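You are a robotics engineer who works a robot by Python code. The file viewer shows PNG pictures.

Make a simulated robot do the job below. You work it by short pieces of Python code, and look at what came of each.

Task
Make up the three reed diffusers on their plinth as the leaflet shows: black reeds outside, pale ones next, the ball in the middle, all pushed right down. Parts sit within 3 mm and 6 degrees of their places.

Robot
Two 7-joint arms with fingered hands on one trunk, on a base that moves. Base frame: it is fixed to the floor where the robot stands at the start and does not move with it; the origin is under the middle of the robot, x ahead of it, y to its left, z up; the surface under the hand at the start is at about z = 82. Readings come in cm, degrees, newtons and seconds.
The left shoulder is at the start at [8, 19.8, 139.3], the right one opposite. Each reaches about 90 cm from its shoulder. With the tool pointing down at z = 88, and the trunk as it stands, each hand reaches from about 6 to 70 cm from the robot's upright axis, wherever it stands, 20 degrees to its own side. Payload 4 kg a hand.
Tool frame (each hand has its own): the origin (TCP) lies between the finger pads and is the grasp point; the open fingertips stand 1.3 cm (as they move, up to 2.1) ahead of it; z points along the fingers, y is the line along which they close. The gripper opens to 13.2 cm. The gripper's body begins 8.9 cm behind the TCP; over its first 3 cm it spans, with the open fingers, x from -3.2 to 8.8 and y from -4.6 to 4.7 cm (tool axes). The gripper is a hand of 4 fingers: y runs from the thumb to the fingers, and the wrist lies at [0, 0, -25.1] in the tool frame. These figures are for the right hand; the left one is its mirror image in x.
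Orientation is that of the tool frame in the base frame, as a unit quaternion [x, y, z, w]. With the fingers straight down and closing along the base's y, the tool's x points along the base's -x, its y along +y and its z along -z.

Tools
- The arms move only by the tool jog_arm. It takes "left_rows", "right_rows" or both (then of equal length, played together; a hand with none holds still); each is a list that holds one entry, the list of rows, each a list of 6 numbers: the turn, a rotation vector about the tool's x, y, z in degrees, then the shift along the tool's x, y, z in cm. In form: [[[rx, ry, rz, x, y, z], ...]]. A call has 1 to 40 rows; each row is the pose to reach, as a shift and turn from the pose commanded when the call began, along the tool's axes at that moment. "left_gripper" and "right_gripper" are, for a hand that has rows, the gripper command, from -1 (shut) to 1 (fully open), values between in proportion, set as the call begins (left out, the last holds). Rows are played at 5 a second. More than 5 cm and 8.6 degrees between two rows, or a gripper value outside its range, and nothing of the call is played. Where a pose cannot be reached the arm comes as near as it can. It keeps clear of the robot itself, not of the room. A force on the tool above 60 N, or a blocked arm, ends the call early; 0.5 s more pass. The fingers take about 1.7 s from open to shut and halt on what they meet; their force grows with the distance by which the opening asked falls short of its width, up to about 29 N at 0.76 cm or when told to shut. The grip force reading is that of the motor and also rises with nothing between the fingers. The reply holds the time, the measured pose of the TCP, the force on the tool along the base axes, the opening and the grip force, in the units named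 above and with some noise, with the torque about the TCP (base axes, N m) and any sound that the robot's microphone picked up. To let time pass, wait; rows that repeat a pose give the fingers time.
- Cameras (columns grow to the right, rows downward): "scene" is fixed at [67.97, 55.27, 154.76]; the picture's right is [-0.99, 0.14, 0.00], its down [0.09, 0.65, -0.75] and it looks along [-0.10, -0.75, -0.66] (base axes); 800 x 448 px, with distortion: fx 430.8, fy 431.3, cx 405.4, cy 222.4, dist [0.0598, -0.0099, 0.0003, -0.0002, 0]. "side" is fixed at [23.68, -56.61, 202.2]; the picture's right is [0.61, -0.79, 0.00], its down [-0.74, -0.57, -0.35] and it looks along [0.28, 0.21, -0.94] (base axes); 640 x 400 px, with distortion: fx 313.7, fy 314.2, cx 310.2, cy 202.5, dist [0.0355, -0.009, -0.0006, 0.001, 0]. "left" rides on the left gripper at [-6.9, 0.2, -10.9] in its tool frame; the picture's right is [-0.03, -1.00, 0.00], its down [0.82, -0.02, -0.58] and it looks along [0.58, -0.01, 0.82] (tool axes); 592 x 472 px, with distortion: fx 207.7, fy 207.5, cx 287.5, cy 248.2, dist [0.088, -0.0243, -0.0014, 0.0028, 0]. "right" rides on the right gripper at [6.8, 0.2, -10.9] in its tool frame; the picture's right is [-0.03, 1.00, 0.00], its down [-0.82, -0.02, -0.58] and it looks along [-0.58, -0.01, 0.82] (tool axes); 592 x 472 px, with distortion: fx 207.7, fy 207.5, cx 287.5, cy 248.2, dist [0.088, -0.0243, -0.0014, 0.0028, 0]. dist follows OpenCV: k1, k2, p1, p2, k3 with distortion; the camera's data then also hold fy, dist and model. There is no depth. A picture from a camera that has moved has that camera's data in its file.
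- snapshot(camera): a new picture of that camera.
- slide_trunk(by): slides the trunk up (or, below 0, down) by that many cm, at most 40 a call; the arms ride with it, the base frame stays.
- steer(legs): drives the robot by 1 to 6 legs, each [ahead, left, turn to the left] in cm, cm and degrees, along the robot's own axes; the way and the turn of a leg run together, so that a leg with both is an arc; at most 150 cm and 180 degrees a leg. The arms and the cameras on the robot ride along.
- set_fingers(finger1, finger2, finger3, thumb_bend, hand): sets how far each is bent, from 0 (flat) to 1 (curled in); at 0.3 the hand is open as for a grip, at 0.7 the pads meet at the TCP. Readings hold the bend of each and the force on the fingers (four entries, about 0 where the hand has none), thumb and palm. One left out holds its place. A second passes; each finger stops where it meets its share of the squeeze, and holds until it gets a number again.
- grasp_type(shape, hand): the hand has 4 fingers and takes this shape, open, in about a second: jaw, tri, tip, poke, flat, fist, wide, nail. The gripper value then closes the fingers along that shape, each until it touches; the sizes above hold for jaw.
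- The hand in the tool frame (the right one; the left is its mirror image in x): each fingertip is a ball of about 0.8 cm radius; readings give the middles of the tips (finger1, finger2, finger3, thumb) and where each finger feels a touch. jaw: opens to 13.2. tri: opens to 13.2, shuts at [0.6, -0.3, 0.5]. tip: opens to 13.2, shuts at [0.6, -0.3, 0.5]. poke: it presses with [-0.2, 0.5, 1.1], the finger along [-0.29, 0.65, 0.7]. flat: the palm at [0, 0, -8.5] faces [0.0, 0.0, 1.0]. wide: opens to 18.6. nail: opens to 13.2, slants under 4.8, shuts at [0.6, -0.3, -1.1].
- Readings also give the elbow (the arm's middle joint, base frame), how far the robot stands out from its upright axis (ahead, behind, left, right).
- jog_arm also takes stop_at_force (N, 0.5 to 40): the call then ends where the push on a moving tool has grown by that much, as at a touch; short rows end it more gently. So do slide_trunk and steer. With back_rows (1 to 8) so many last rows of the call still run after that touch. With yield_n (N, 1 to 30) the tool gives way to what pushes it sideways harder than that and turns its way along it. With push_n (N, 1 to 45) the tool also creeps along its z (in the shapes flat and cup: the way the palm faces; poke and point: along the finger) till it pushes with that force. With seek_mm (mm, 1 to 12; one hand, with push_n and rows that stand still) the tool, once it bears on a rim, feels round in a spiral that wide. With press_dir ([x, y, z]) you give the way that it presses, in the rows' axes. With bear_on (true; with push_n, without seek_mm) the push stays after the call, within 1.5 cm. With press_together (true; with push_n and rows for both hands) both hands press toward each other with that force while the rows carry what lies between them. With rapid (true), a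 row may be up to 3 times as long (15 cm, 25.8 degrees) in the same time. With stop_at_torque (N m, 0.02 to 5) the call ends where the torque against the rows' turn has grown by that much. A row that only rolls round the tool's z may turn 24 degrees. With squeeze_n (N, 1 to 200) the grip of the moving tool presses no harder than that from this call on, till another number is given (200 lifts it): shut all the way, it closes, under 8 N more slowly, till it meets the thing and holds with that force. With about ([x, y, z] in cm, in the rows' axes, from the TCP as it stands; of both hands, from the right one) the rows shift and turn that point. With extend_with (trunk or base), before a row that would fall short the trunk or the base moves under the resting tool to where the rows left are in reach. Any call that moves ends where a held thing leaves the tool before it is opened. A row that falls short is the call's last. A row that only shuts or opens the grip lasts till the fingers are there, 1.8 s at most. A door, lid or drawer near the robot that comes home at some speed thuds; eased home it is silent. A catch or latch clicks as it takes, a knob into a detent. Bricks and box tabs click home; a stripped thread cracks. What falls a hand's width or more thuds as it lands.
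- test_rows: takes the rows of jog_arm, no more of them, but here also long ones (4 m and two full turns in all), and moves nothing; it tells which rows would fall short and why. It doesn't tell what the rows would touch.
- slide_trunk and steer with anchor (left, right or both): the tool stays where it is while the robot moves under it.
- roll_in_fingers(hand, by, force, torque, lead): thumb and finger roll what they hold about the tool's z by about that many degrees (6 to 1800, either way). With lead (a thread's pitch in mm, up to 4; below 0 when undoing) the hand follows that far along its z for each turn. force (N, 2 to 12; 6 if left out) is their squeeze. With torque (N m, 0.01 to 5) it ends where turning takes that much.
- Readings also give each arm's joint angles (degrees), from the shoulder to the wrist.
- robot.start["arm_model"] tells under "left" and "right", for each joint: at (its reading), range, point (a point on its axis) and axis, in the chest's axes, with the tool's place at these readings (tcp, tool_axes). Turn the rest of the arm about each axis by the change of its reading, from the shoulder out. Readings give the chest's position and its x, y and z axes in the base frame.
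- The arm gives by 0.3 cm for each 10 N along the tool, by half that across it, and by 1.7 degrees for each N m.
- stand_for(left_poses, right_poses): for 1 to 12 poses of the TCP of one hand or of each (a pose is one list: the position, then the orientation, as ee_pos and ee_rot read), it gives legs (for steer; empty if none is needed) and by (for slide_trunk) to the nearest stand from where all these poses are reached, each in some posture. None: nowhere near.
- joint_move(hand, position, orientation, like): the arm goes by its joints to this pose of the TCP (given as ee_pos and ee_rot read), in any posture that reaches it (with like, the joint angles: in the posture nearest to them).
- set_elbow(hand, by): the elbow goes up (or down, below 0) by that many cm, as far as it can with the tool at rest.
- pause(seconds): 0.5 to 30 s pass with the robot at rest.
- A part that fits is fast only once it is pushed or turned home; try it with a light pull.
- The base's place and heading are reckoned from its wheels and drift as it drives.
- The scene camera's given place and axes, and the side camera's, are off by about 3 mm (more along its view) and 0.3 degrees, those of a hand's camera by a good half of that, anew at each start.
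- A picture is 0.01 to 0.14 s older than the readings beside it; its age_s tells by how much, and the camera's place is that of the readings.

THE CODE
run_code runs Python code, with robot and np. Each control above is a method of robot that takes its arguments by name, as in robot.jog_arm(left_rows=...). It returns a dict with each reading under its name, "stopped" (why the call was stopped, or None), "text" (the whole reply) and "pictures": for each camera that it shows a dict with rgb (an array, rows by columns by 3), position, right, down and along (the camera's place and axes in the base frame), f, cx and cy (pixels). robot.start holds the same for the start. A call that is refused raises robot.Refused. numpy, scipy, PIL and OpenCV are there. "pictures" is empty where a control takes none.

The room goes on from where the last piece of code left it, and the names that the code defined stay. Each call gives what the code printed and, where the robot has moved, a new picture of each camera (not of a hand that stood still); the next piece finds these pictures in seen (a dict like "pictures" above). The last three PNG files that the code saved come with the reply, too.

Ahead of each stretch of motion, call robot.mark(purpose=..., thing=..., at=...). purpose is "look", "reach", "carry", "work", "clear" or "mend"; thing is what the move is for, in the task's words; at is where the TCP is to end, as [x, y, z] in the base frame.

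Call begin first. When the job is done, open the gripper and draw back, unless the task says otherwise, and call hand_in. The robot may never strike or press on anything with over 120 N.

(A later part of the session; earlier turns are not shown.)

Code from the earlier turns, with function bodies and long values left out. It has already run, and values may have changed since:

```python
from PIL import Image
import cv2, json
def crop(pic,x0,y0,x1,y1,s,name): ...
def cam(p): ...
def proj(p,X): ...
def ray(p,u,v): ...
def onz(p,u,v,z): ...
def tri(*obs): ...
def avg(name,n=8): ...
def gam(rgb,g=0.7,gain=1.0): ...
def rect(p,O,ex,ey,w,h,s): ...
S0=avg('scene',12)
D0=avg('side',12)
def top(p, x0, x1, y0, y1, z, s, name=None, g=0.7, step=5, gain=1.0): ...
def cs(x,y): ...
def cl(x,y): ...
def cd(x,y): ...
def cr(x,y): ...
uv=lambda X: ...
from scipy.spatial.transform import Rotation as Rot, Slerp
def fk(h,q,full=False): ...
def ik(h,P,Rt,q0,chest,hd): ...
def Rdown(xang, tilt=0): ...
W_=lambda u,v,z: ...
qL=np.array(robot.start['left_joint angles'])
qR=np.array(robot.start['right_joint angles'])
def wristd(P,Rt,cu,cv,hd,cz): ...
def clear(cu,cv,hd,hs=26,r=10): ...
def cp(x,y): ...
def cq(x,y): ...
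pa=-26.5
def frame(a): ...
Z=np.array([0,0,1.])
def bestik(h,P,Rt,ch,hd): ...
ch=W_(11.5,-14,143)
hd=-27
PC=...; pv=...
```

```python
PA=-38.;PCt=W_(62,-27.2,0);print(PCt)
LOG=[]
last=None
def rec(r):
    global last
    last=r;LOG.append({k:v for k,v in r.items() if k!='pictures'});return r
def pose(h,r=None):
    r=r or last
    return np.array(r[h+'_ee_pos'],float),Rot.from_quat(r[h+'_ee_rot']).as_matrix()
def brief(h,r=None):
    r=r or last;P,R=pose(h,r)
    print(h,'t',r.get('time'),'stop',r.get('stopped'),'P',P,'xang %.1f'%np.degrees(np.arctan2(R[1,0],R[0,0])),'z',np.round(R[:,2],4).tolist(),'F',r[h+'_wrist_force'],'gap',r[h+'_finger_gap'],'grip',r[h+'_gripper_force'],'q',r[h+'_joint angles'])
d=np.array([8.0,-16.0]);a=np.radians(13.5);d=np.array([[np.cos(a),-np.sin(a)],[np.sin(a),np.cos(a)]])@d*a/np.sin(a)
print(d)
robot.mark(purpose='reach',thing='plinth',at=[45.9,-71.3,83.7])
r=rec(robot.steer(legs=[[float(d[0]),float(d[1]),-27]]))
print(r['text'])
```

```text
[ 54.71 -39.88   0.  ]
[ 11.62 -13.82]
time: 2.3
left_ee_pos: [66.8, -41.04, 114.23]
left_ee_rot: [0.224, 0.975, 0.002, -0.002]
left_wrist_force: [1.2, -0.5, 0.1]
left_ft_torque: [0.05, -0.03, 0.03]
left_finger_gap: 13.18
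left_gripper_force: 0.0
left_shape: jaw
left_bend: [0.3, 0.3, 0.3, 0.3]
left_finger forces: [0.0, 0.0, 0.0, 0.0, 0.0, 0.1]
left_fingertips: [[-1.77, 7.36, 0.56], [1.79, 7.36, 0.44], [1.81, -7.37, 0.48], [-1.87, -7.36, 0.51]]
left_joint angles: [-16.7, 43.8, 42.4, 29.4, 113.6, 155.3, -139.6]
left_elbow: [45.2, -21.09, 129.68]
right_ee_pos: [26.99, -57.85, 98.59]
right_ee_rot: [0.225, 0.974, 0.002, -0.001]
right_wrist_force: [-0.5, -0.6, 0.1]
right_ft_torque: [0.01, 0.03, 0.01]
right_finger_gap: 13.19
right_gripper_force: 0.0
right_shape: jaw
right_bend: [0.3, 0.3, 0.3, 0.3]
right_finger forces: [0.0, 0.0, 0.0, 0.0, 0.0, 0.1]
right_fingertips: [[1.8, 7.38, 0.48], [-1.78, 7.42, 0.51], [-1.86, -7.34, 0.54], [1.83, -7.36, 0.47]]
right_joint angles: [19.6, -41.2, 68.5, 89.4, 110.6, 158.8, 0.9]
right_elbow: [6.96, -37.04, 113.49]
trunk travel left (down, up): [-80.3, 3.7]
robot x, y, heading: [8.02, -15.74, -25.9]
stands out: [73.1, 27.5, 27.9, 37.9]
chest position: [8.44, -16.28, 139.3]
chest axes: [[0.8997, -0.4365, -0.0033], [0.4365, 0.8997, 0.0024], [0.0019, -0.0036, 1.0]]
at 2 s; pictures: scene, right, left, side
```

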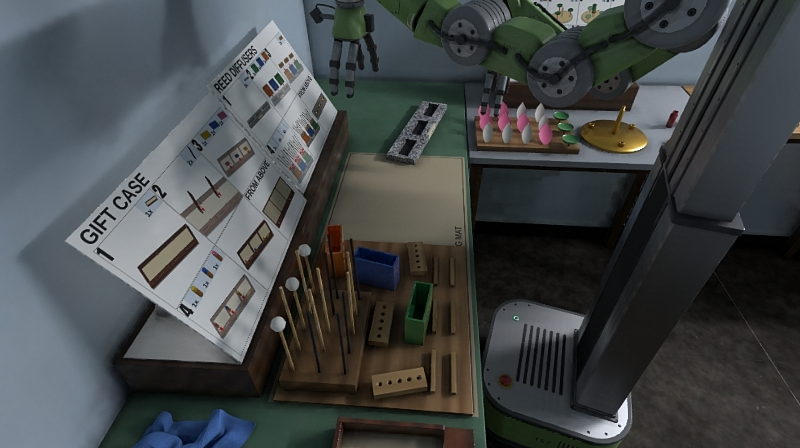

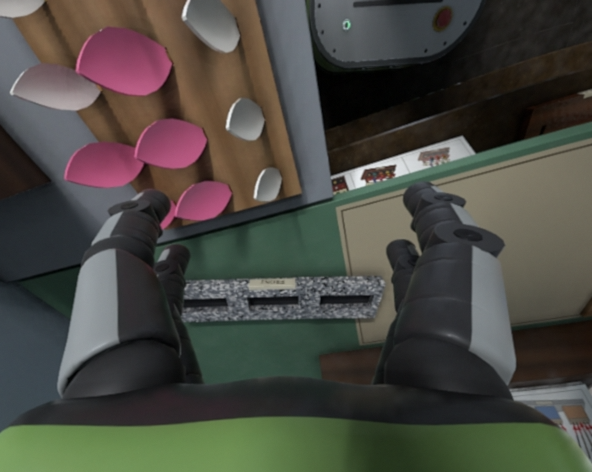

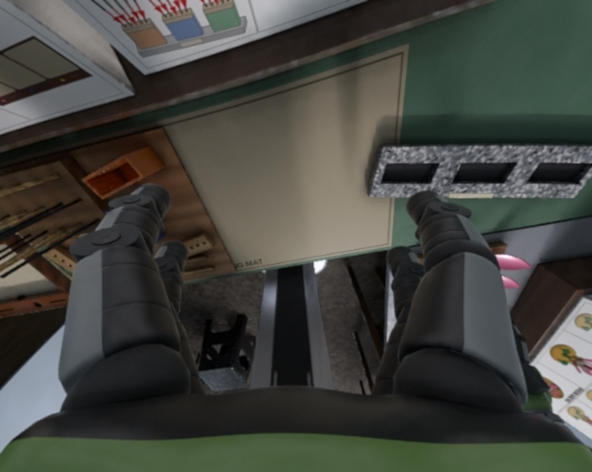

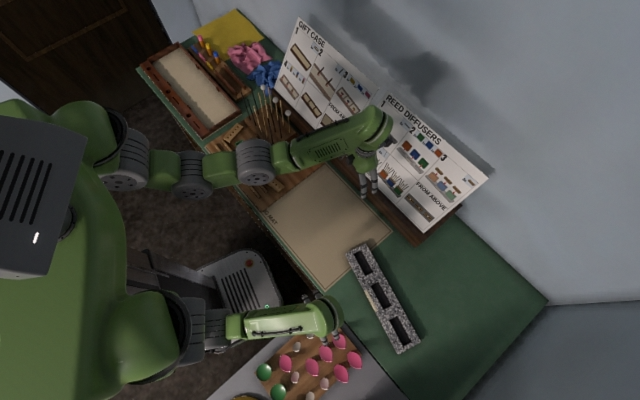

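```python
rr=robot.snapshot(camera='left');print(rr.keys());print(rr['text'][:600])
L1=avg('left',5);R1=avg('right',5);S1=avg('scene',6);D1=avg('side',5)
a=top(L1,30,62,-95,-48,84.8,22,g=0.8);b=top(R1,30,62,-95,-48,84.8,22,g=0.8)
Image.fromarray(np.vstack([a,b])).save('a.png')
# left hand outline at the start, in the plane y=3.06
im=gam(rect(S0,[80,3.06,150],[-1,0,0],[0,0,-1],32,42,22),0.5).copy()
for x in range(-14,17,2): cv2.line(im,(int((80-63.59-x)*22),0),(int((80-63.59-x)*22),10),(255,255,0));cv2.putText(im,str(x),(int((80-63.59-x)*22)-6,24),0,0.4,(255,255,0))
for z in range(0,36,2): cv2.line(im,(0,int((150-114.27-z)*22)),(10,int((150-114.27-z)*22)),(255,255,0));cv2.putText(im,str(z),(12,int((150-114.27-z)*22)+4),0,0.4,(255,255,0))
Image.fromarray(im).save('b.png')
crop(gam(L1['rgb'],0.8),80,0,280,90,6,'c.png')
```

```text
dict_keys(['stopped', 'text', 'taken', 'pictures'])
taken
at 2 s; pictures: a.png, b.png, c.png
```

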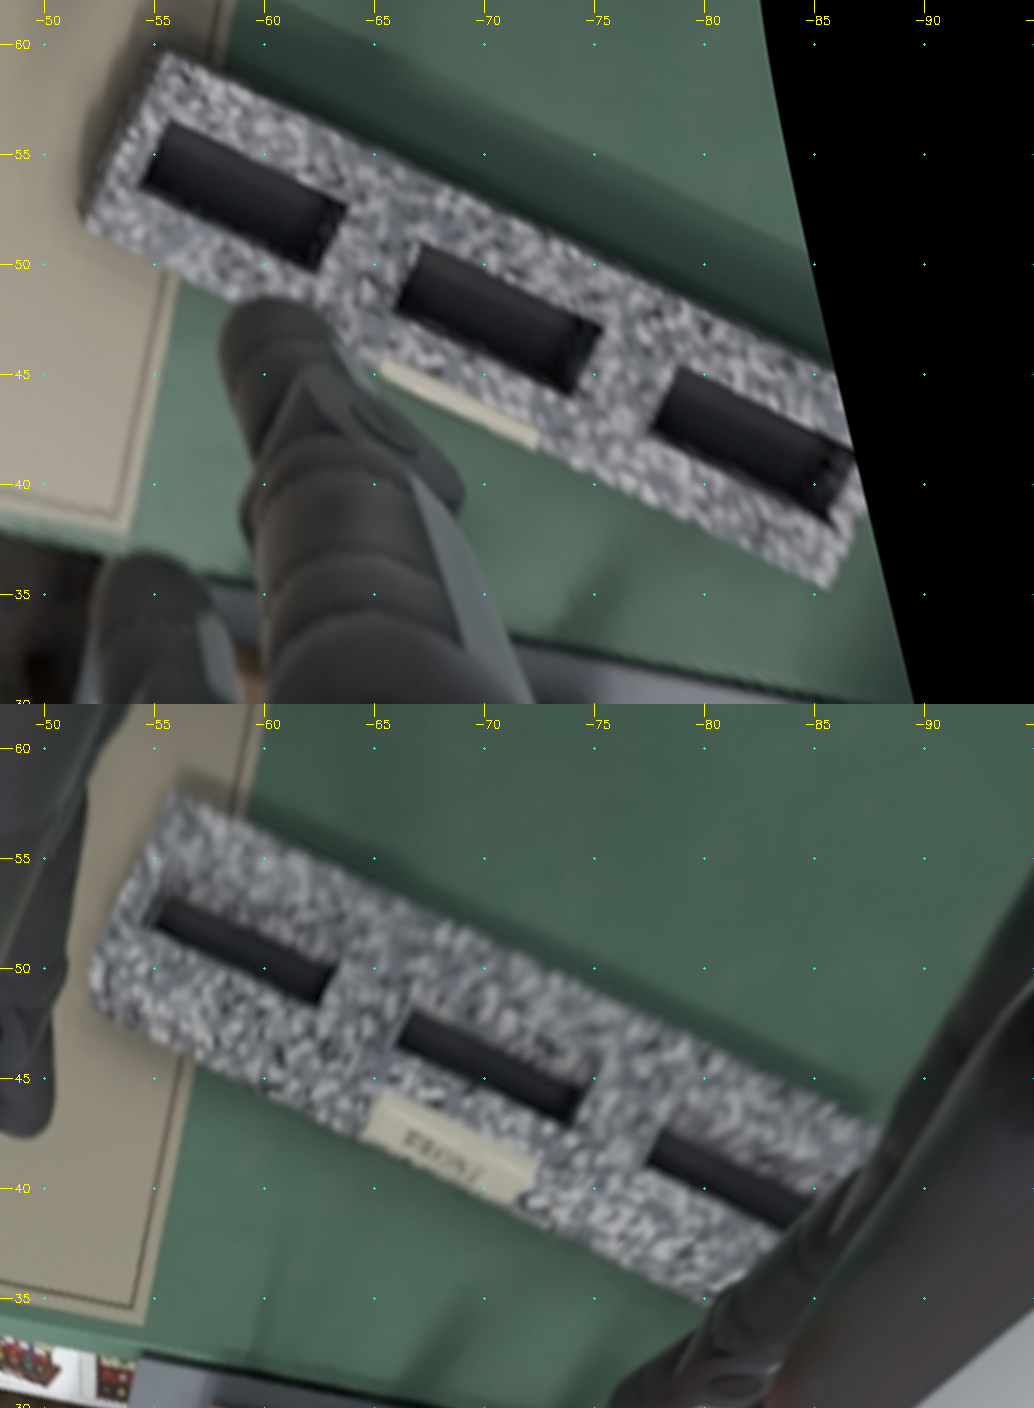

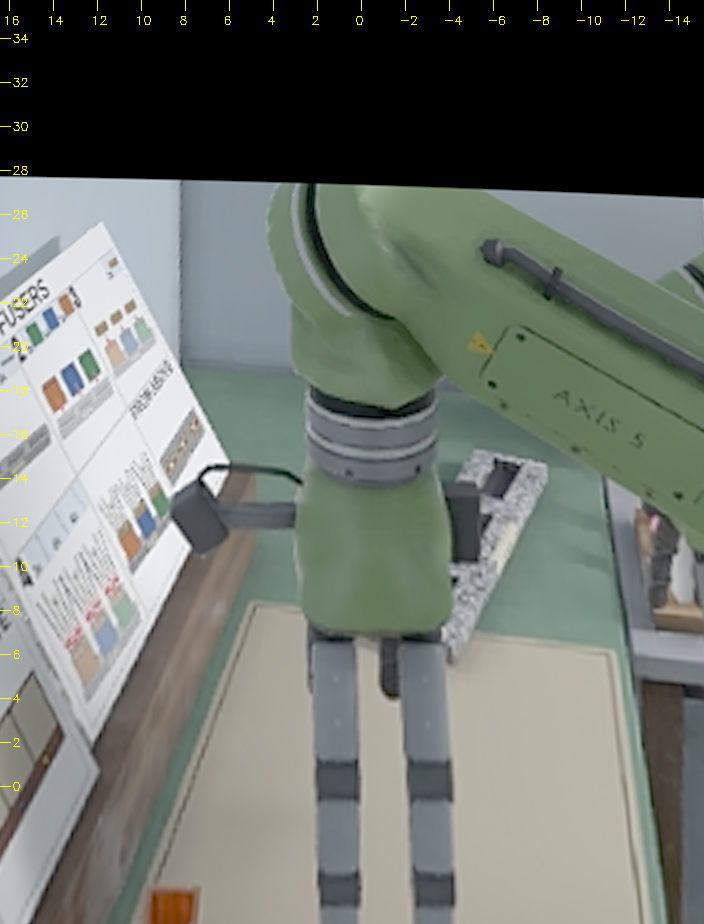

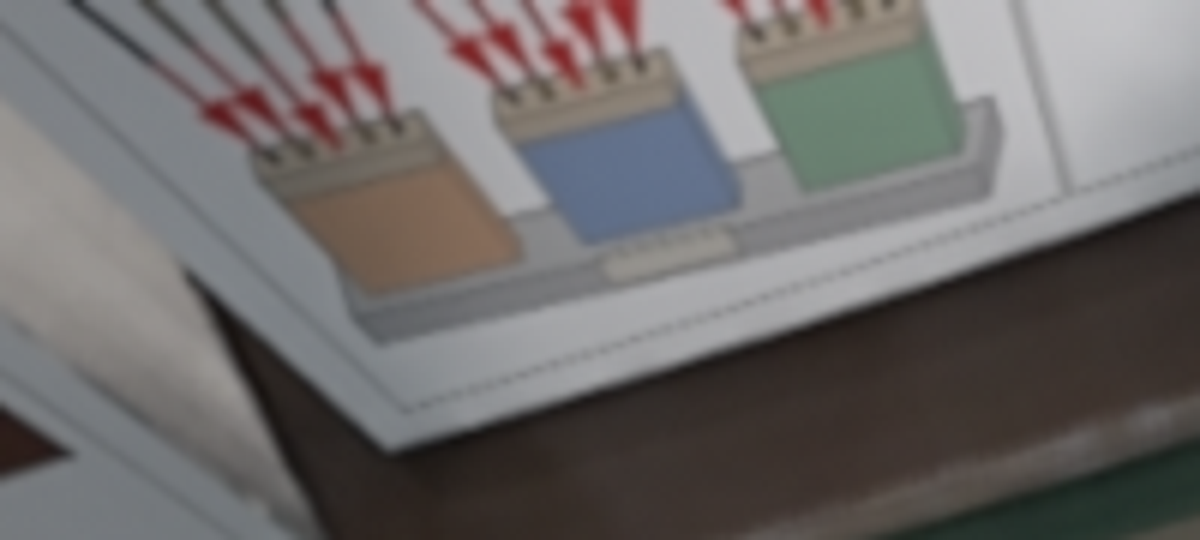

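```python
def t2p(p,x1,y1,z,s,c,r):  # pixel of a top view -> observation
    u,v=proj(p,np.array([x1-r/s,y1-c/s,z]));return (p,u,v)
l_=lambda c,r:t2p(L1,62,-48,84.8,22,c,r);r_=lambda c,r:t2p(R1,62,-48,84.8,22,c,r-704)
print('back left',tri(l_(167,52),r_(174,792)))
print('label l',tri(l_(384,361),r_(384,1092)),'label r',tri(l_(541,433),r_(541,1160)))
print('mat',tri(l_(128,536),r_(144,1325)),tri(l_(121,522),r_(133,1309)))
for z in (84.0,):
    a=top(L1,30,62,-95,-48,z,22,g=0.8);b=top(R1,30,62,-95,-48,z,22,g=0.8);c=top(D1,30,62,-95,-48,z,22,g=0.8)
    Image.fromarray(np.vstack([a,b])).save('a.png');Image.fromarray(c).save('b.png')
```

```text
back left (array([ 59.34, -55.9 ,  83.89]), [0.04, 0.04])
label l (array([ 45.09, -65.82,  84.05]), [0.04, 0.04]) label r (array([ 41.81, -73.07,  84.14]), [0.0, 0.0])
mat (array([ 35.2 , -54.51,  82.02]), [0.0, 0.0]) (array([ 35.96, -54.05,  82.13]), [0.09, 0.09])
at 2 s; pictures: a.png, b.png
```

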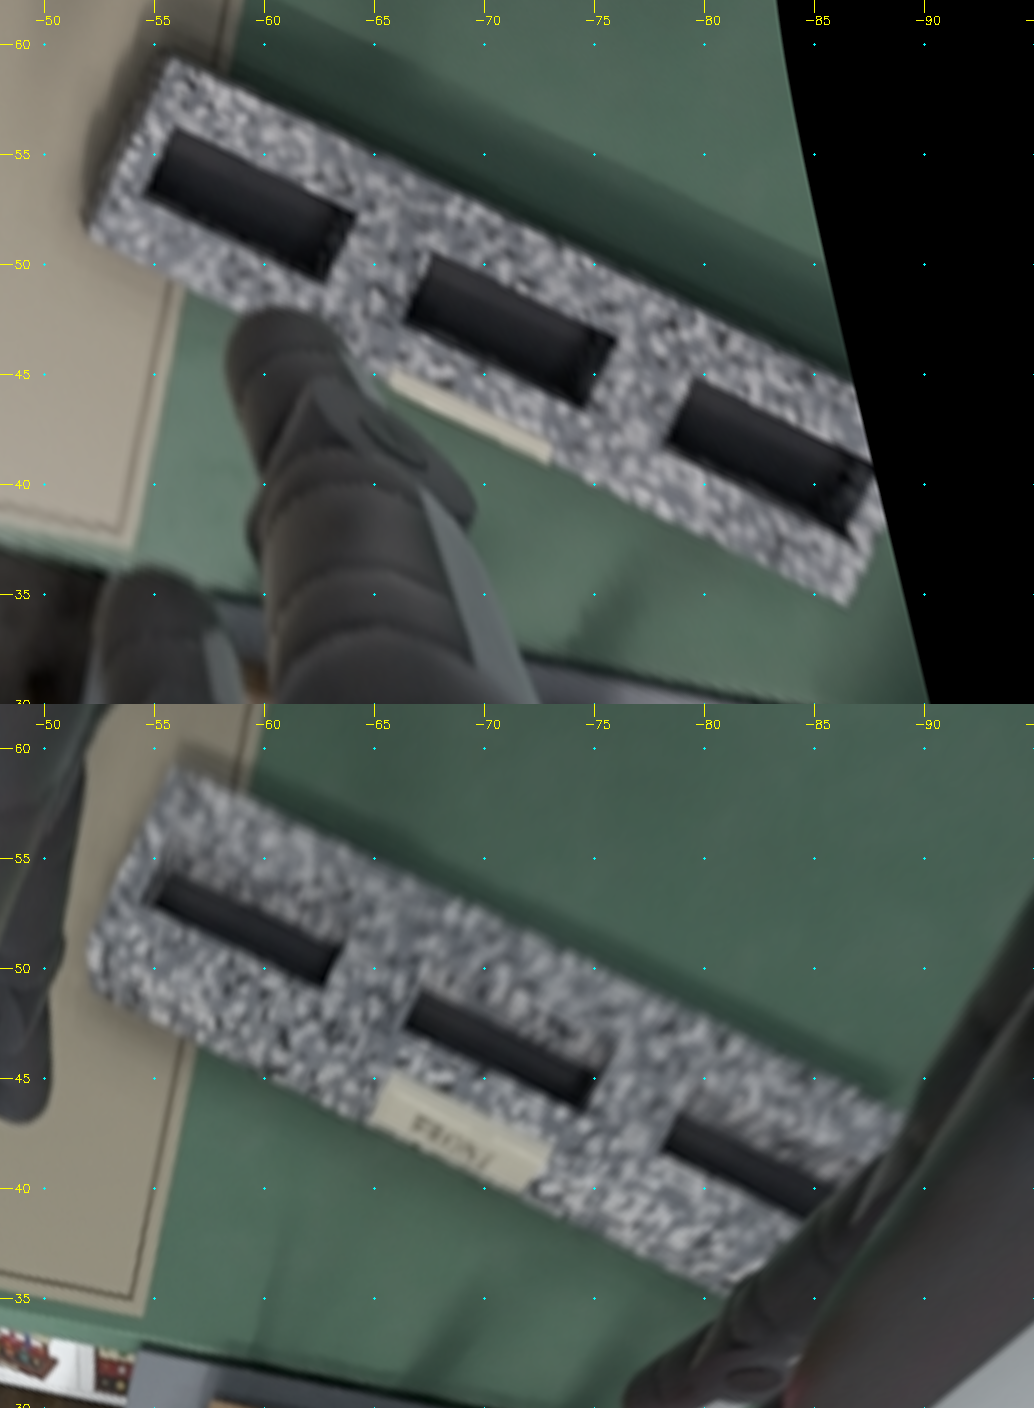

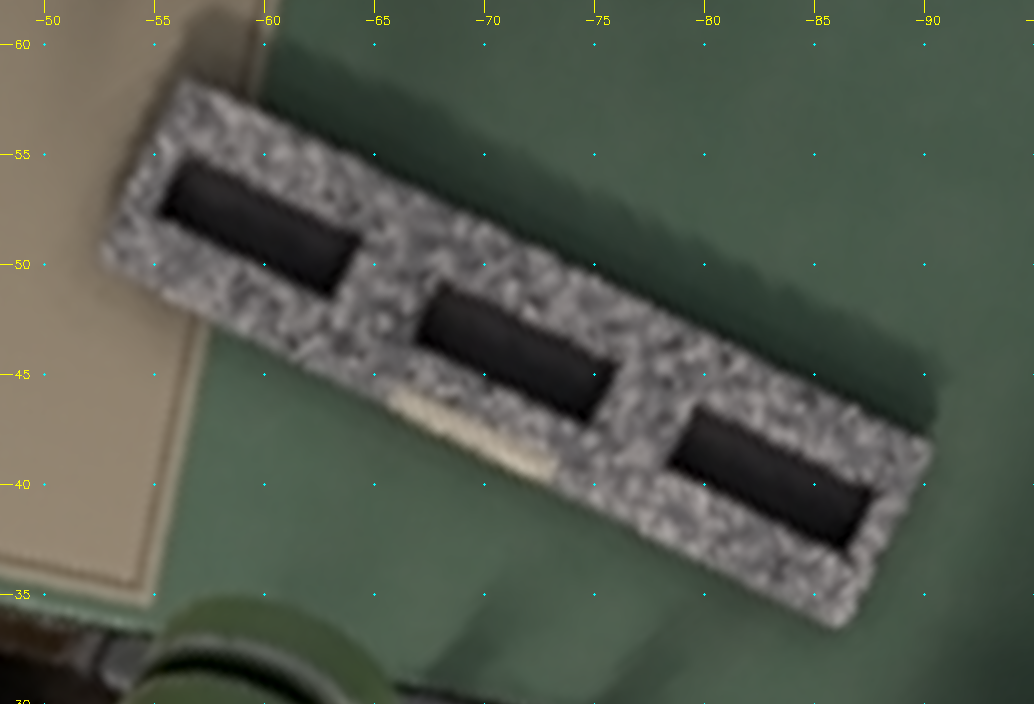

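```python
CMD={'left':(pose('left')[0],Rdown(154.1)),'right':(pose('right')[0],Rdown(154.1))}
def curve(pts,rad):
    pts=[np.array(p,float) for p in pts];out=[pts[0]];idx=[0]
    for i in range(1,len(pts)-1):
        a,b,c=pts[i-1],pts[i],pts[i+1];la,lc=np.linalg.norm(a-b),np.linalg.norm(c-b)
        rr=rad[i-1] if np.ndim(rad) else rad
        ra=min(rr,la*(0.5 if i>1 else 0.9));rc=min(rr,lc*(0.5 if i<len(pts)-2 else 0.9))
        p0=b+(a-b)/max(la,1e-9)*ra;p1=b+(c-b)/max(lc,1e-9)*rc
        for k,t in enumerate(np.linspace(0,1,21)):
            out.append((1-t)**2*p0+2*t*(1-t)*b+t*t*p1)
            if k==10: idx.append(len(out)-1)
    out.append(pts[-1]);idx.append(len(out)-1)
    out=np.array(out);s=np.r_[0,np.cumsum(np.linalg.norm(np.diff(out,axis=0),axis=1)+1e-7)]
    return out,s,s[idx]
def plan(h,wps,rad=4,v=3.0,w=6.0,n=None,nmin=2):
    # wps: list of (P,R); returns poses
    P0,R0_=CMD[h];Ps=[P0]+[np.array(p,float) for p,_ in wps];Rs=[R0_]
    for _,R in wps: Rs.append(Rs[-1] if R is None else R)
    c,s,sk=curve(Ps,rad);sl=Slerp(sk,Rot.from_matrix(np.array(Rs)))
    ss=np.linspace(0,s[-1],400);rs=sl(np.clip(ss,sk[0],sk[-1]))
    da=np.degrees((rs[:-1].inv()*rs[1:]).magnitude())
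    cost=np.r_[0,np.cumsum(np.maximum(np.diff(ss)/v,da/w))]
    if n is None: n=max(nmin,int(np.ceil(cost[-1]*1.25)))
    t=np.linspace(0,1,n+1)[1:];e=0.2
    f=np.where(t<e,t*t/(2*e),np.where(t>1-e,(1-e)-(1-t)**2/(2*e),t-e/2))/(1-e)
    si=np.interp(f*cost[-1],cost,ss)
    return [(np.array([np.interp(x,s,c[:,k]) for k in range(3)]),sl(np.clip(x,sk[0],sk[-1])).as_matrix()) for x in si]
def torows(h,poses):
    P0,R0_=CMD[h]
    return [[[float(x) for x in np.r_[np.degrees(Rot.from_matrix(R0_.T@R).as_rotvec()),R0_.T@(P-P0)]] for P,R in poses]]
def play(pl,grip={},show=True,**kw):
    a=dict(kw)
    for h,ps in pl.items():
        a[h+'_rows']=torows(h,ps)
        if h in grip: a[h+'_gripper']=float(grip[h])
    r=rec(robot.jog_arm(**a))
    for h,ps in pl.items():
        if r['stopped'] or 'push_n' in kw or 'yield_n' in kw: CMD[h]=(pose(h)[0],ps[-1][1] if np.degrees(Rot.from_matrix(pose(h)[1].T@ps[-1][1]).magnitude())<1.0 else pose(h)[1])
        else: CMD[h]=ps[-1]
        if show:
            brief(h);P,R=pose(h);print('   err',P-ps[-1][0],np.degrees(Rot.from_matrix(R@ps[-1][1].T).as_rotvec()))
    extra=[l for l in r['text'].split('\n') if l.split(':')[0] not in robot.start]
    if extra: print('   ',extra)
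    return r
def go(h,wps,g=None,rad=4,v=3.0,w=6.0,n=None,nmin=2,**kw):
    return play({h:plan(h,wps,rad,v,w,n,nmin)},{} if g is None else {h:g},**kw)
def test(h,ps):
    print(robot.test_rows(**{h+'_rows':torows(h,ps)})['text'])
gv=lambda gap:float(np.clip(-1+2*gap/13.2,-1,1))
PL0=np.array([46.95,-71.2,0])
wr=[([35,-63,99.5],Rdown(154.1+45)),(PL0+91*Z,Rdown(-116))]
wl=[([71,-27,110],Rdown(215)),([74.6,-14,100],Rdown(-90))]
pr=plan('right',wr,rad=8,n=26);pl_=plan('left',wl,rad=8,n=26)
print(robot.test_rows(left_rows=torows('left',pl_),right_rows=torows('right',pr))['text'])
```

```text
every row is in reach
left fingertips at the last pose, as now bent (base frame): [[67.0, -11.8, 99.7], [67.0, -15.4, 99.7], [81.8, -15.4, 99.7], [81.8, -11.8, 99.7]]
right fingertips at the last pose, as now bent (base frame): [[39.5, -69.3, 90.6], [41.1, -66.1, 90.6], [54.4, -72.6, 90.6], [52.8, -75.8, 90.6]]
at 2 s; pictures: scene, side
```

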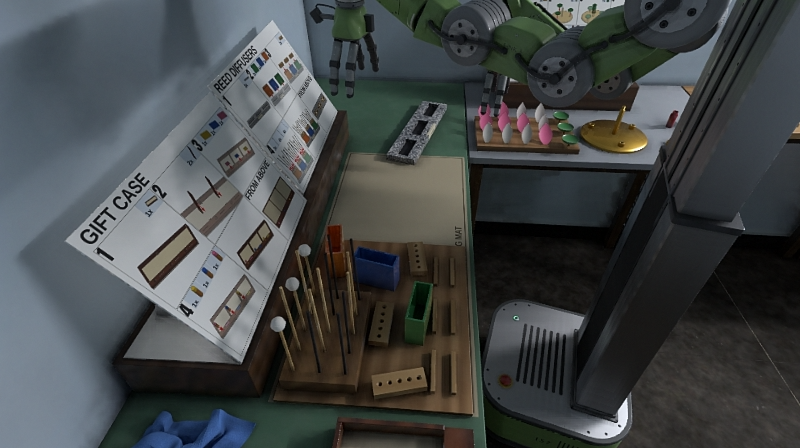

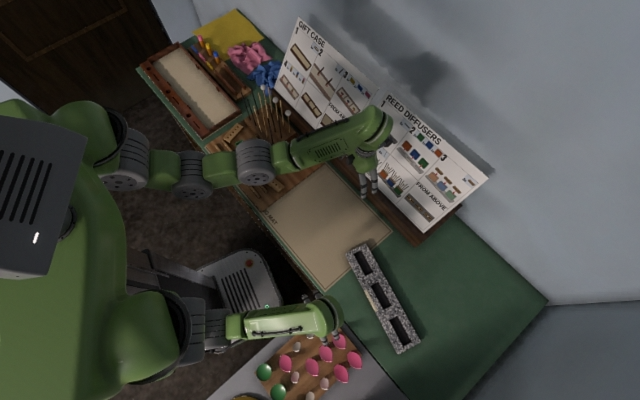

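```python
robot.mark(purpose='reach',thing='plinth',at=[46.95,-71.2,91])
r=play({'left':pl_,'right':pr},{'left':gv(6.0),'right':gv(11.5)})
print(r['text'])
```

```text
left t 8.7 stop None P [ 74.49 -13.67 100.19] xang -90.2 z [-0.0014, 0.0014, -1.0] F [0.3, -0.9, 0.4] gap 5.99 grip 0.0 q [12.4, 28.2, 17.3, 69.9, 114.2, 154.7, -52.5]
   err [-0.11  0.33  0.19] [ 0.08  0.08 -0.16]
right t 8.7 stop None P [ 46.94 -70.92  91.15] xang -116.2 z [-0.0049, 0.004, -1.0] F [0.3, 0.0, -0.9] gap 11.31 grip 0.1 q [14.3, 18.8, 39.9, 35.1, 141.9, 115.0, -52.1]
   err [-0.01  0.28  0.15] [ 0.23  0.28 -0.24]
    ["left joints allow a turn about the tool's z of: [140.0, -230.0]", "right joints allow a turn about the tool's z of: [230.0, -120.0]"]
time: 8.7
left_ee_pos: [74.49, -13.67, 100.19]
left_ee_rot: [-0.706, 0.708, 0.001, 0.0]
left_wrist_force: [0.3, -0.9, 0.4]
left_ft_torque: [0.01, -0.06, 0.03]
left_finger_gap: 5.99
left_gripper_force: 0.0
left_shape: jaw
left_bend: [0.52, 0.52, 0.52, 0.52]
left_finger forces: [0.0, 0.0, 0.0, 0.0, 0.0, 0.1]
left_fingertips: [[-1.77, 3.79, 0.52], [1.79, 3.79, 0.49], [1.81, -3.8, 0.5], [-1.82, -3.83, 0.5]]
left_joint angles: [12.4, 28.2, 17.3, 69.9, 114.2, 154.7, -52.5]
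left_elbow: [45.81, -6.63, 115.83]
right_ee_pos: [46.94, -70.92, 91.15]
right_ee_rot: [-0.528, 0.849, 0.003, -0.001]
right_wrist_force: [0.3, 0.0, -0.9]
right_ft_torque: [0.01, -0.02, 0.0]
right_finger_gap: 11.31
right_gripper_force: 0.1
right_shape: jaw
right_bend: [0.35, 0.35, 0.35, 0.36]
right_finger forces: [0.0, 0.1, 0.0, 0.0, 0.0, 0.0]
right_fingertips: [[1.78, 6.51, 0.53], [-1.8, 6.56, 0.46], [-1.83, -6.46, 0.49], [1.77, -6.63, 0.48]]
right_joint angles: [14.3, 18.8, 39.9, 35.1, 141.9, 115.0, -52.1]
right_elbow: [23.16, -51.02, 118.15]
left joints allow a turn about the tool's z of: [140.0, -230.0]
right joints allow a turn about the tool's z of: [230.0, -120.0]
trunk travel left (down, up): [-80.3, 3.7]
robot x, y, heading: [8.02, -15.72, -25.9]
stands out: [66.8, 27.5, 39.7, 42.1]
chest position: [8.5, -16.06, 139.68]
chest axes: [[0.8998, -0.4363, -0.003], [0.4363, 0.8998, 0.0], [0.0027, -0.0013, 1.0]]
at 9 s; pictures: scene, right, left, side
```

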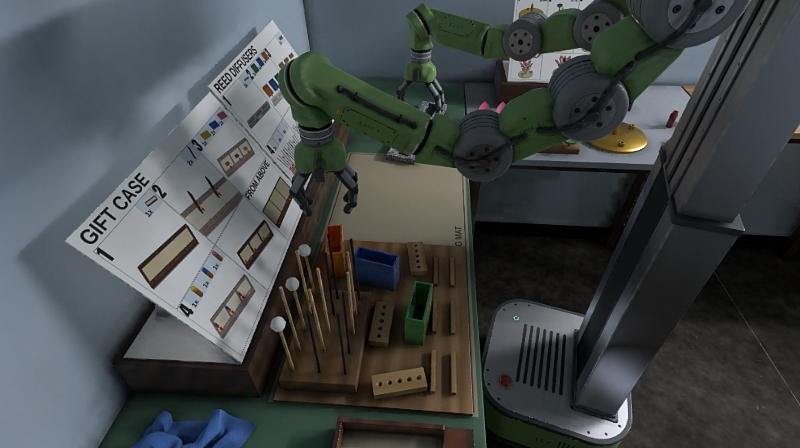

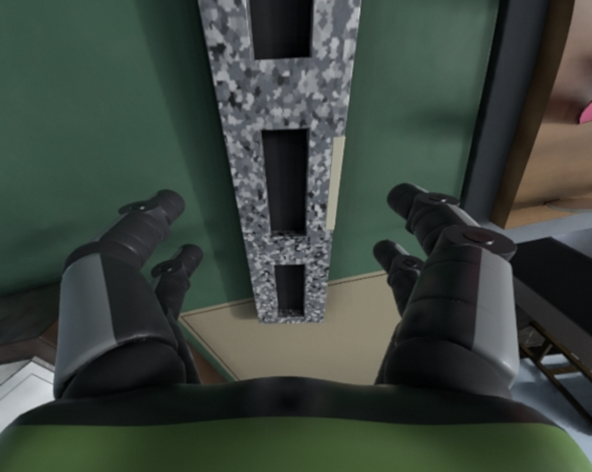

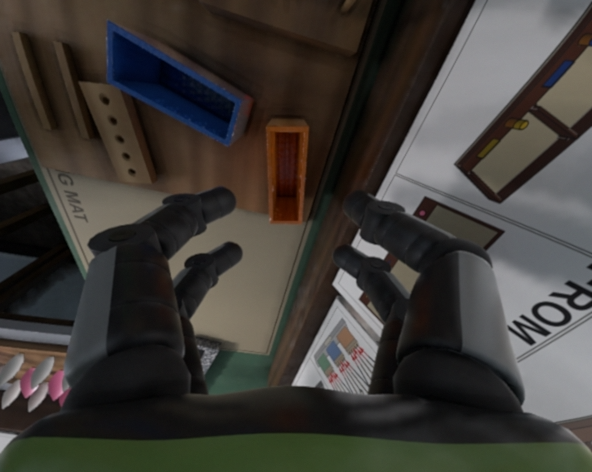

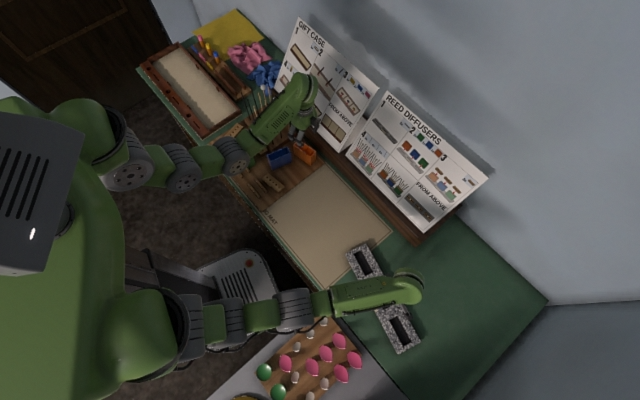

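```python
R2=avg('right',5);L2=avg('left',5)
def topf(p,O,ang,du,dv,z,s,name=None,g=0.7,gain=1.0,step=1):
    # view in a frame at O with heading ang: up=+u, right=-v
    u_,v_=frame(ang);O=np.array([O[0],O[1],z],float)
    im=gam(rect(p,O+du*u_+dv*v_,-v_,-u_,2*dv,2*du,s),g,gain).copy()
    if step:
        for a in np.arange(-np.floor(du/step)*step,du,step):
            r=int(round((du-a)*s));cv2.line(im,(0,r),(8,r),(255,255,0),1);cv2.putText(im,'%g'%a,(10,r+4),0,0.35,(255,255,0),1)
            for b in np.arange(-np.floor(dv/step)*step,dv,step):
                c=int(round((dv-b)*s));cv2.circle(im,(c,r),1 if (a or b) else 2,(0,255,255) if (a or b) else (255,0,0),-1)
        for b in np.arange(-np.floor(dv/step)*step,dv,step):
            c=int(round((dv-b)*s));cv2.line(im,(c,0),(c,8),(255,255,0),1);cv2.putText(im,'%g'%b,(c-6,20),0,0.35,(255,255,0),1)
    if name: Image.fromarray(im).save(name)
    return im
a=topf(R2,PL0,-26,6,20,84,36);b=topf(L1,PL0,-26,6,20,84,36)
Image.fromarray(np.vstack([a,b])).save('a.png')
crop(gam(L2['rgb'],0.6),60,0,380,240,4,'b.png')
crop(gam(L2['rgb'],0.6),280,290,400,410,8,'c.png')
```

```text
at 9 s; pictures: a.png, b.png, c.png
```

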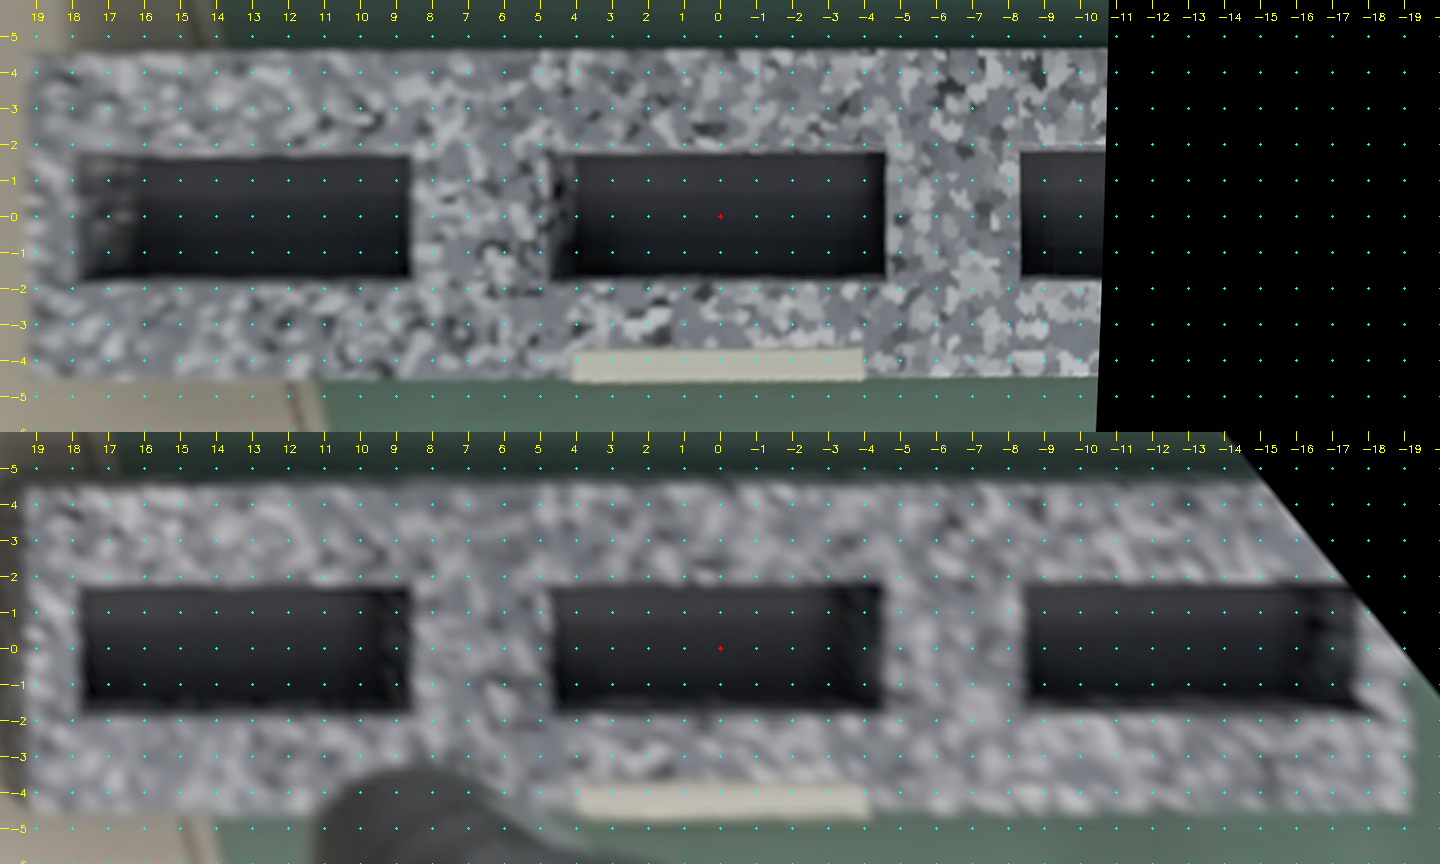

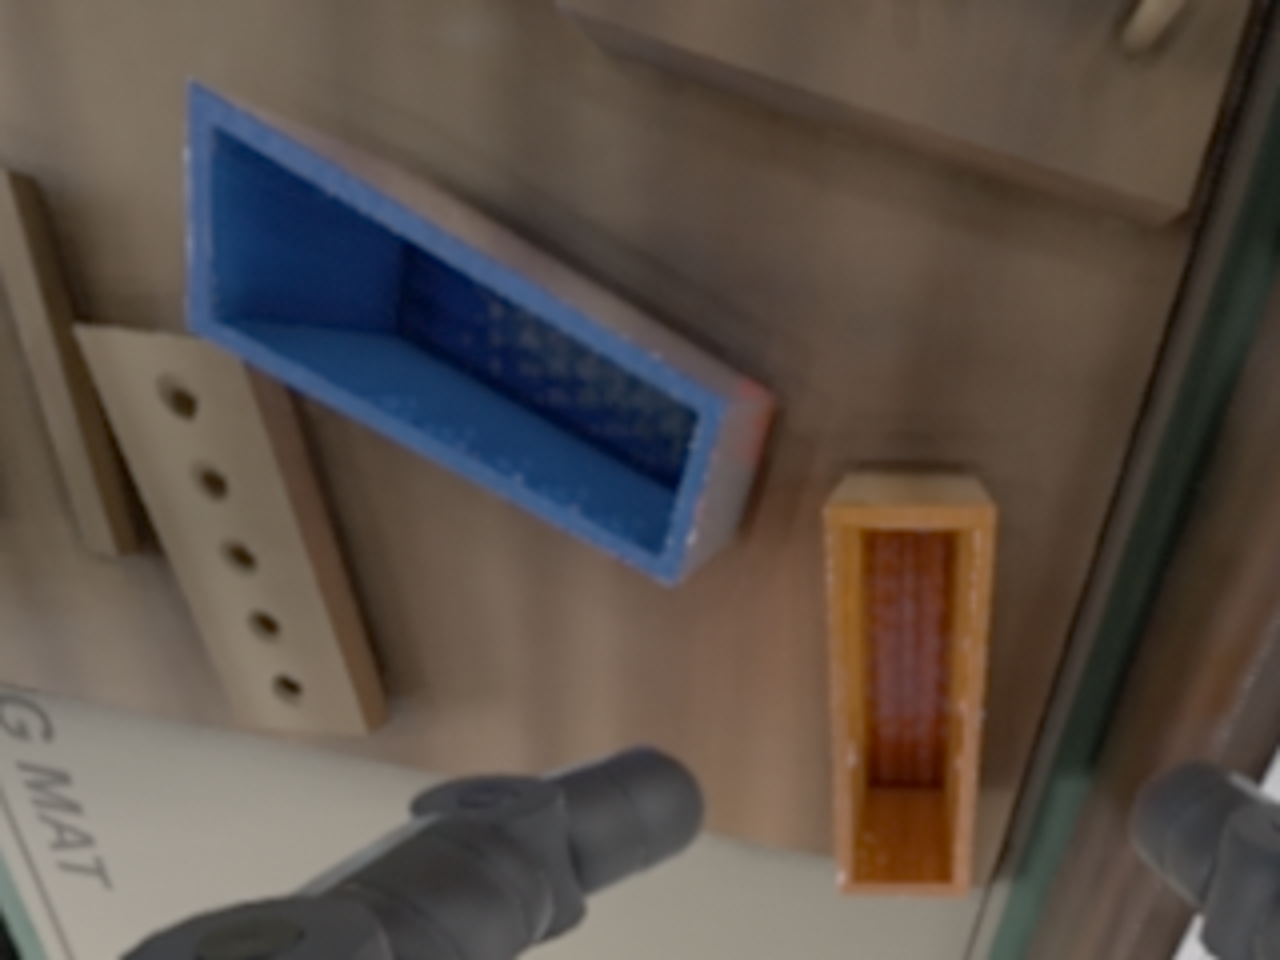

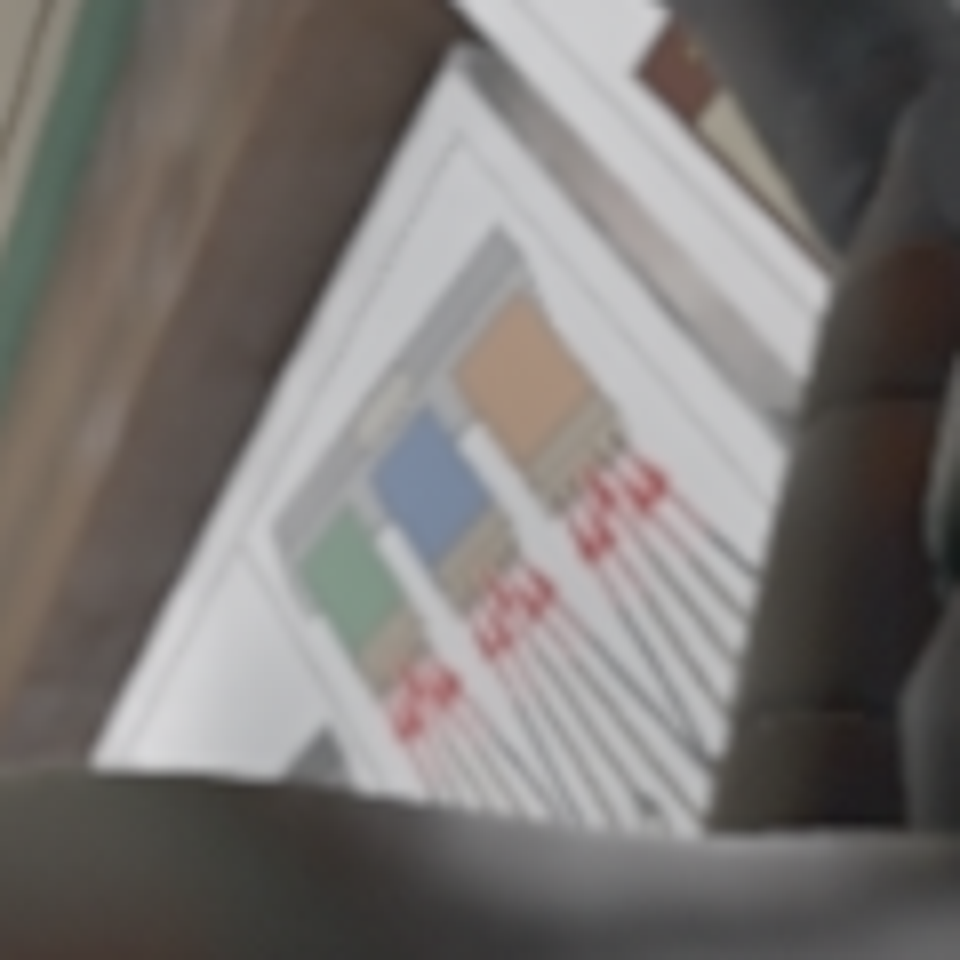

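```python
def rebase(h): CMD[h]=(pose(h)[0],CMD[h][1])
def hold(h,n=2): return [CMD[h]]*n
rebase('right');rebase('left')
robot.mark(purpose='reach',thing='plinth',at=[46.98,-71.17,83.55])
go('right',[([46.98,-71.17,83.55],None)],v=2.0)
r=play({'right':hold('right',1)},{'right':-1})
print(r['right_fingertips'],r['right_finger forces'])
```

```text
right t 10.1 stop None P [ 47.13 -70.95  83.6 ] xang -116.2 z [-0.0059, 0.0057, -1.0] F [-0.4, 0.1, 0.9] gap 11.31 grip 0.1 q [14.3, 27.2, 23.7, 30.6, 150.1, 98.1, -44.0]
   err [0.15 0.22 0.05] [ 0.33  0.34 -0.24]
    ["right joints allow a turn about the tool's z of: [220.0, -130.0]"]
right t 12.2 stop None P [ 47.1  -70.94  83.61] xang -116.2 z [-0.0038, 0.0023, -1.0] F [-0.4, 0.5, -0.8] gap 8.67 grip 29.1 q [14.3, 27.0, 23.9, 30.7, 150.1, 98.1, -44.0]
   err [0.12 0.23 0.06] [ 0.13  0.22 -0.24]
    ['left_mean force: [0.04, -0.11, -0.21]', 'right_mean force: [-0.05, 0.1, -0.04]', 'right_touch: [[1.82, 4.7, 0.65], [-1.89, 4.69, 0.42], [-1.87, -4.32, 0.5], [1.78, -4.3, 0.52]]', "right joints allow a turn about the tool's z of: [220.0, -130.0]"]
[[1.86, 5.12, 0.56], [-1.74, 5.2, 0.46], [-1.87, -4.86, 0.46], [1.87, -4.8, 0.49]] [12.6, 13.3, 13.5, 0.0, 12.0, 0.0]
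at 12 s; pictures: scene, right, side
```

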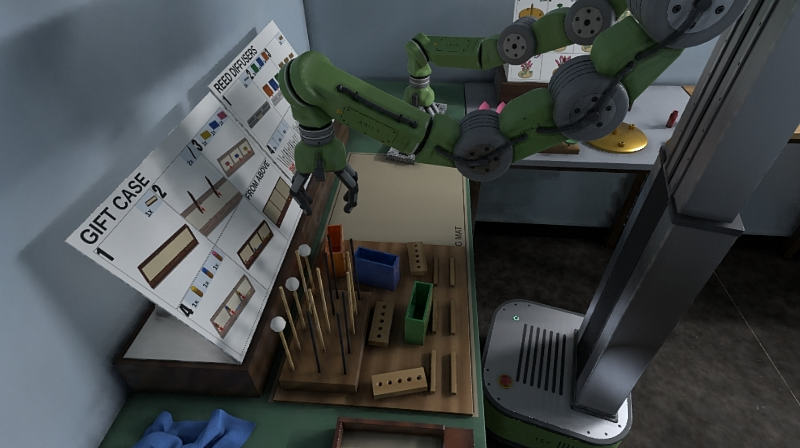

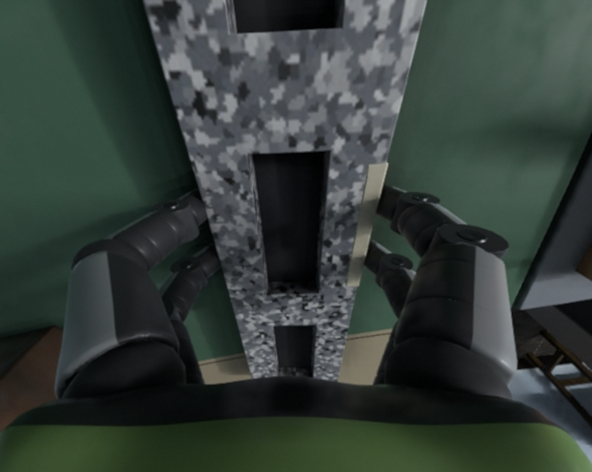

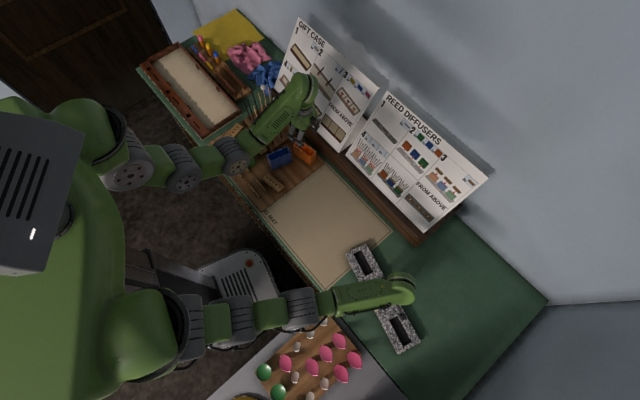

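```python
def cl2(x,y): return (L2,60+x/4-.5,y/4-.5)
for q in [(0,683),(430,775),(840,858)]: print('tray edge',uv(onz(*cl2(*q),82.6)))
for q in [(264,727),(364,735)]: print('cap C',uv(onz(*cl2(*q),85)))
pu,pv=frame(PA)
for sa in(1,-1):
    for sb in (1,-1): print(uv(PCt+4.5*sa*pu+19.2*sb*pv))
robot.mark(purpose='carry',thing='plinth',at=[float(PCt[0]),float(PCt[1]),83.6])
rebase('right');P,_=pose('right')
ps=plan('right',[(P+2.5*Z,None)],v=1.0)
r=play({'right':ps})
print(r['right_ft_torque'],r['right_touch'])
```

```text
tray edge [47.77 -5.42 82.6 ]
tray edge [60.25 -5.17 82.6 ]
tray edge [74.54 -4.76 82.6 ]
cap C [56.84 -3.63 85.  ]
cap C [59.63 -3.13 85.  ]
[ 74.35 -11.83   0.  ]
[ 57.76 -46.46   0.  ]
[66.24 -7.94  0.  ]
[ 49.65 -42.57   0.  ]
right t 14.2 stop None P [ 47.08 -71.09  86.05] xang -116.2 z [-0.0038, 0.0023, -1.0] F [0.2, 0.5, -15.7] gap 8.06 grip 29.1 q [14.4, 22.9, 30.1, 33.5, 147.1, 104.7, -47.0]
   err [-0.02 -0.15 -0.06] [ 0.13  0.22 -0.24]
    ['right_touch: [[1.77, 4.72, 0.6], [-1.81, 4.68, 0.48], [-1.8, -4.34, 0.5], [1.84, -4.24, 0.5]]', "right joints allow a turn about the tool's z of: [220.0, -130.0]"]
[-0.03, 0.01, 0.02] [[1.77, 4.72, 0.6], [-1.81, 4.68, 0.48], [-1.8, -4.34, 0.5], [1.84, -4.24, 0.5]]
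at 14 s; pictures: scene, right, side
```

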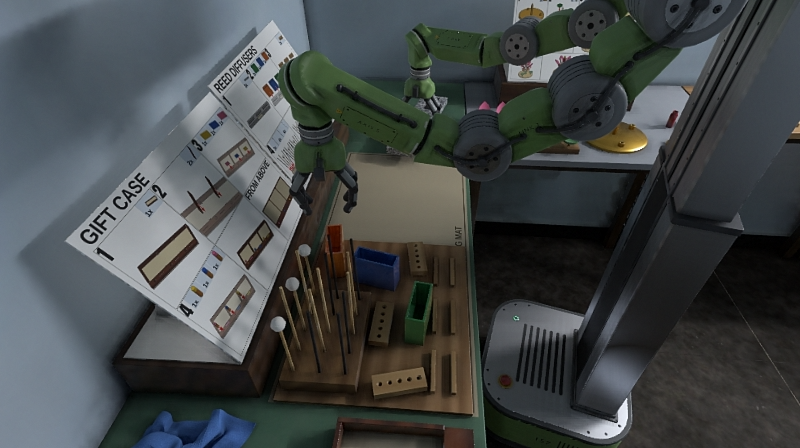

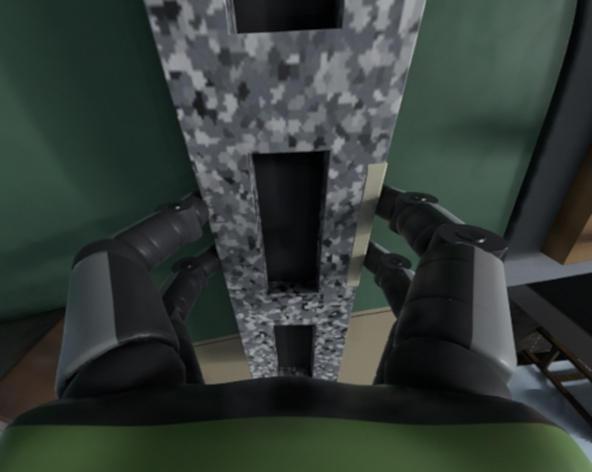

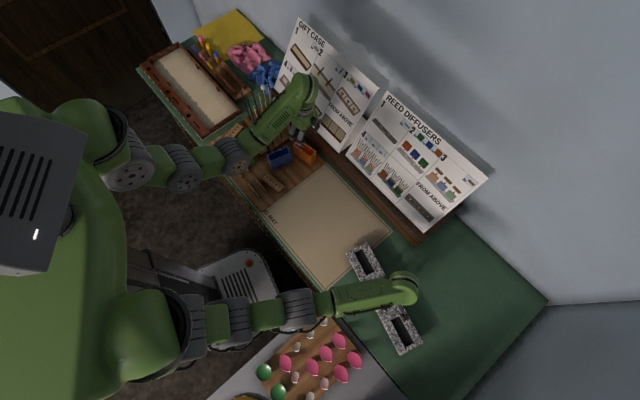

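```python
PCt=W_(62,-25.8,0)
robot.mark(purpose='carry',thing='plinth',at=[float(PCt[0]),float(PCt[1]),83.6])
rebase('right')
r=go('right',[(PCt+86.0*Z,Rdown(PA-90)),(PCt+84.3*Z,None)],rad=2,v=2.2)
rebase('right');P,_=pose('right')
r=go('right',[(P-1.0*Z,None)],v=0.25,stop_at_force=11)
print(r['right_ft_torque'])
```

```text
right t 19.1 stop None P [ 54.84 -38.58  84.29] xang -127.8 z [-0.0026, 0.0054, -1.0] F [-0.2, 0.1, -15.5] gap 8.05 grip 29.1 q [-24.1, 11.1, 31.4, 47.5, 144.8, 109.6, 0.6]
   err [-0.17 -0.07 -0.01] [0.31 0.15 0.21]
    ['right_touch: [[1.81, 4.7, 0.6], [-1.81, 4.69, 0.56], [-1.8, -4.28, 0.56], [1.8, -4.29, 0.47]]', "right joints allow a turn about the tool's z of: [170.0, -180.0]"]
right t 20.7 stop None P [ 55.11 -38.67  83.58] xang -127.8 z [-0.0026, 0.0054, -1.0] F [0.0, -1.6, -8.5] gap 8.05 grip 28.6 q [-24.0, 12.6, 29.6, 46.4, 145.9, 107.6, 1.5]
   err [ 0.27 -0.09  0.29] [0.31 0.15 0.21]
    ['right_touch: [[1.75, 4.68, 0.64], [-1.86, 4.78, 0.44], [-1.82, -4.22, 0.51], [1.83, -4.33, 0.43]]', "right joints allow a turn about the tool's z of: [170.0, -180.0]"]
[-0.05, -0.03, 0.02]
at 21 s; pictures: scene, right, side
```

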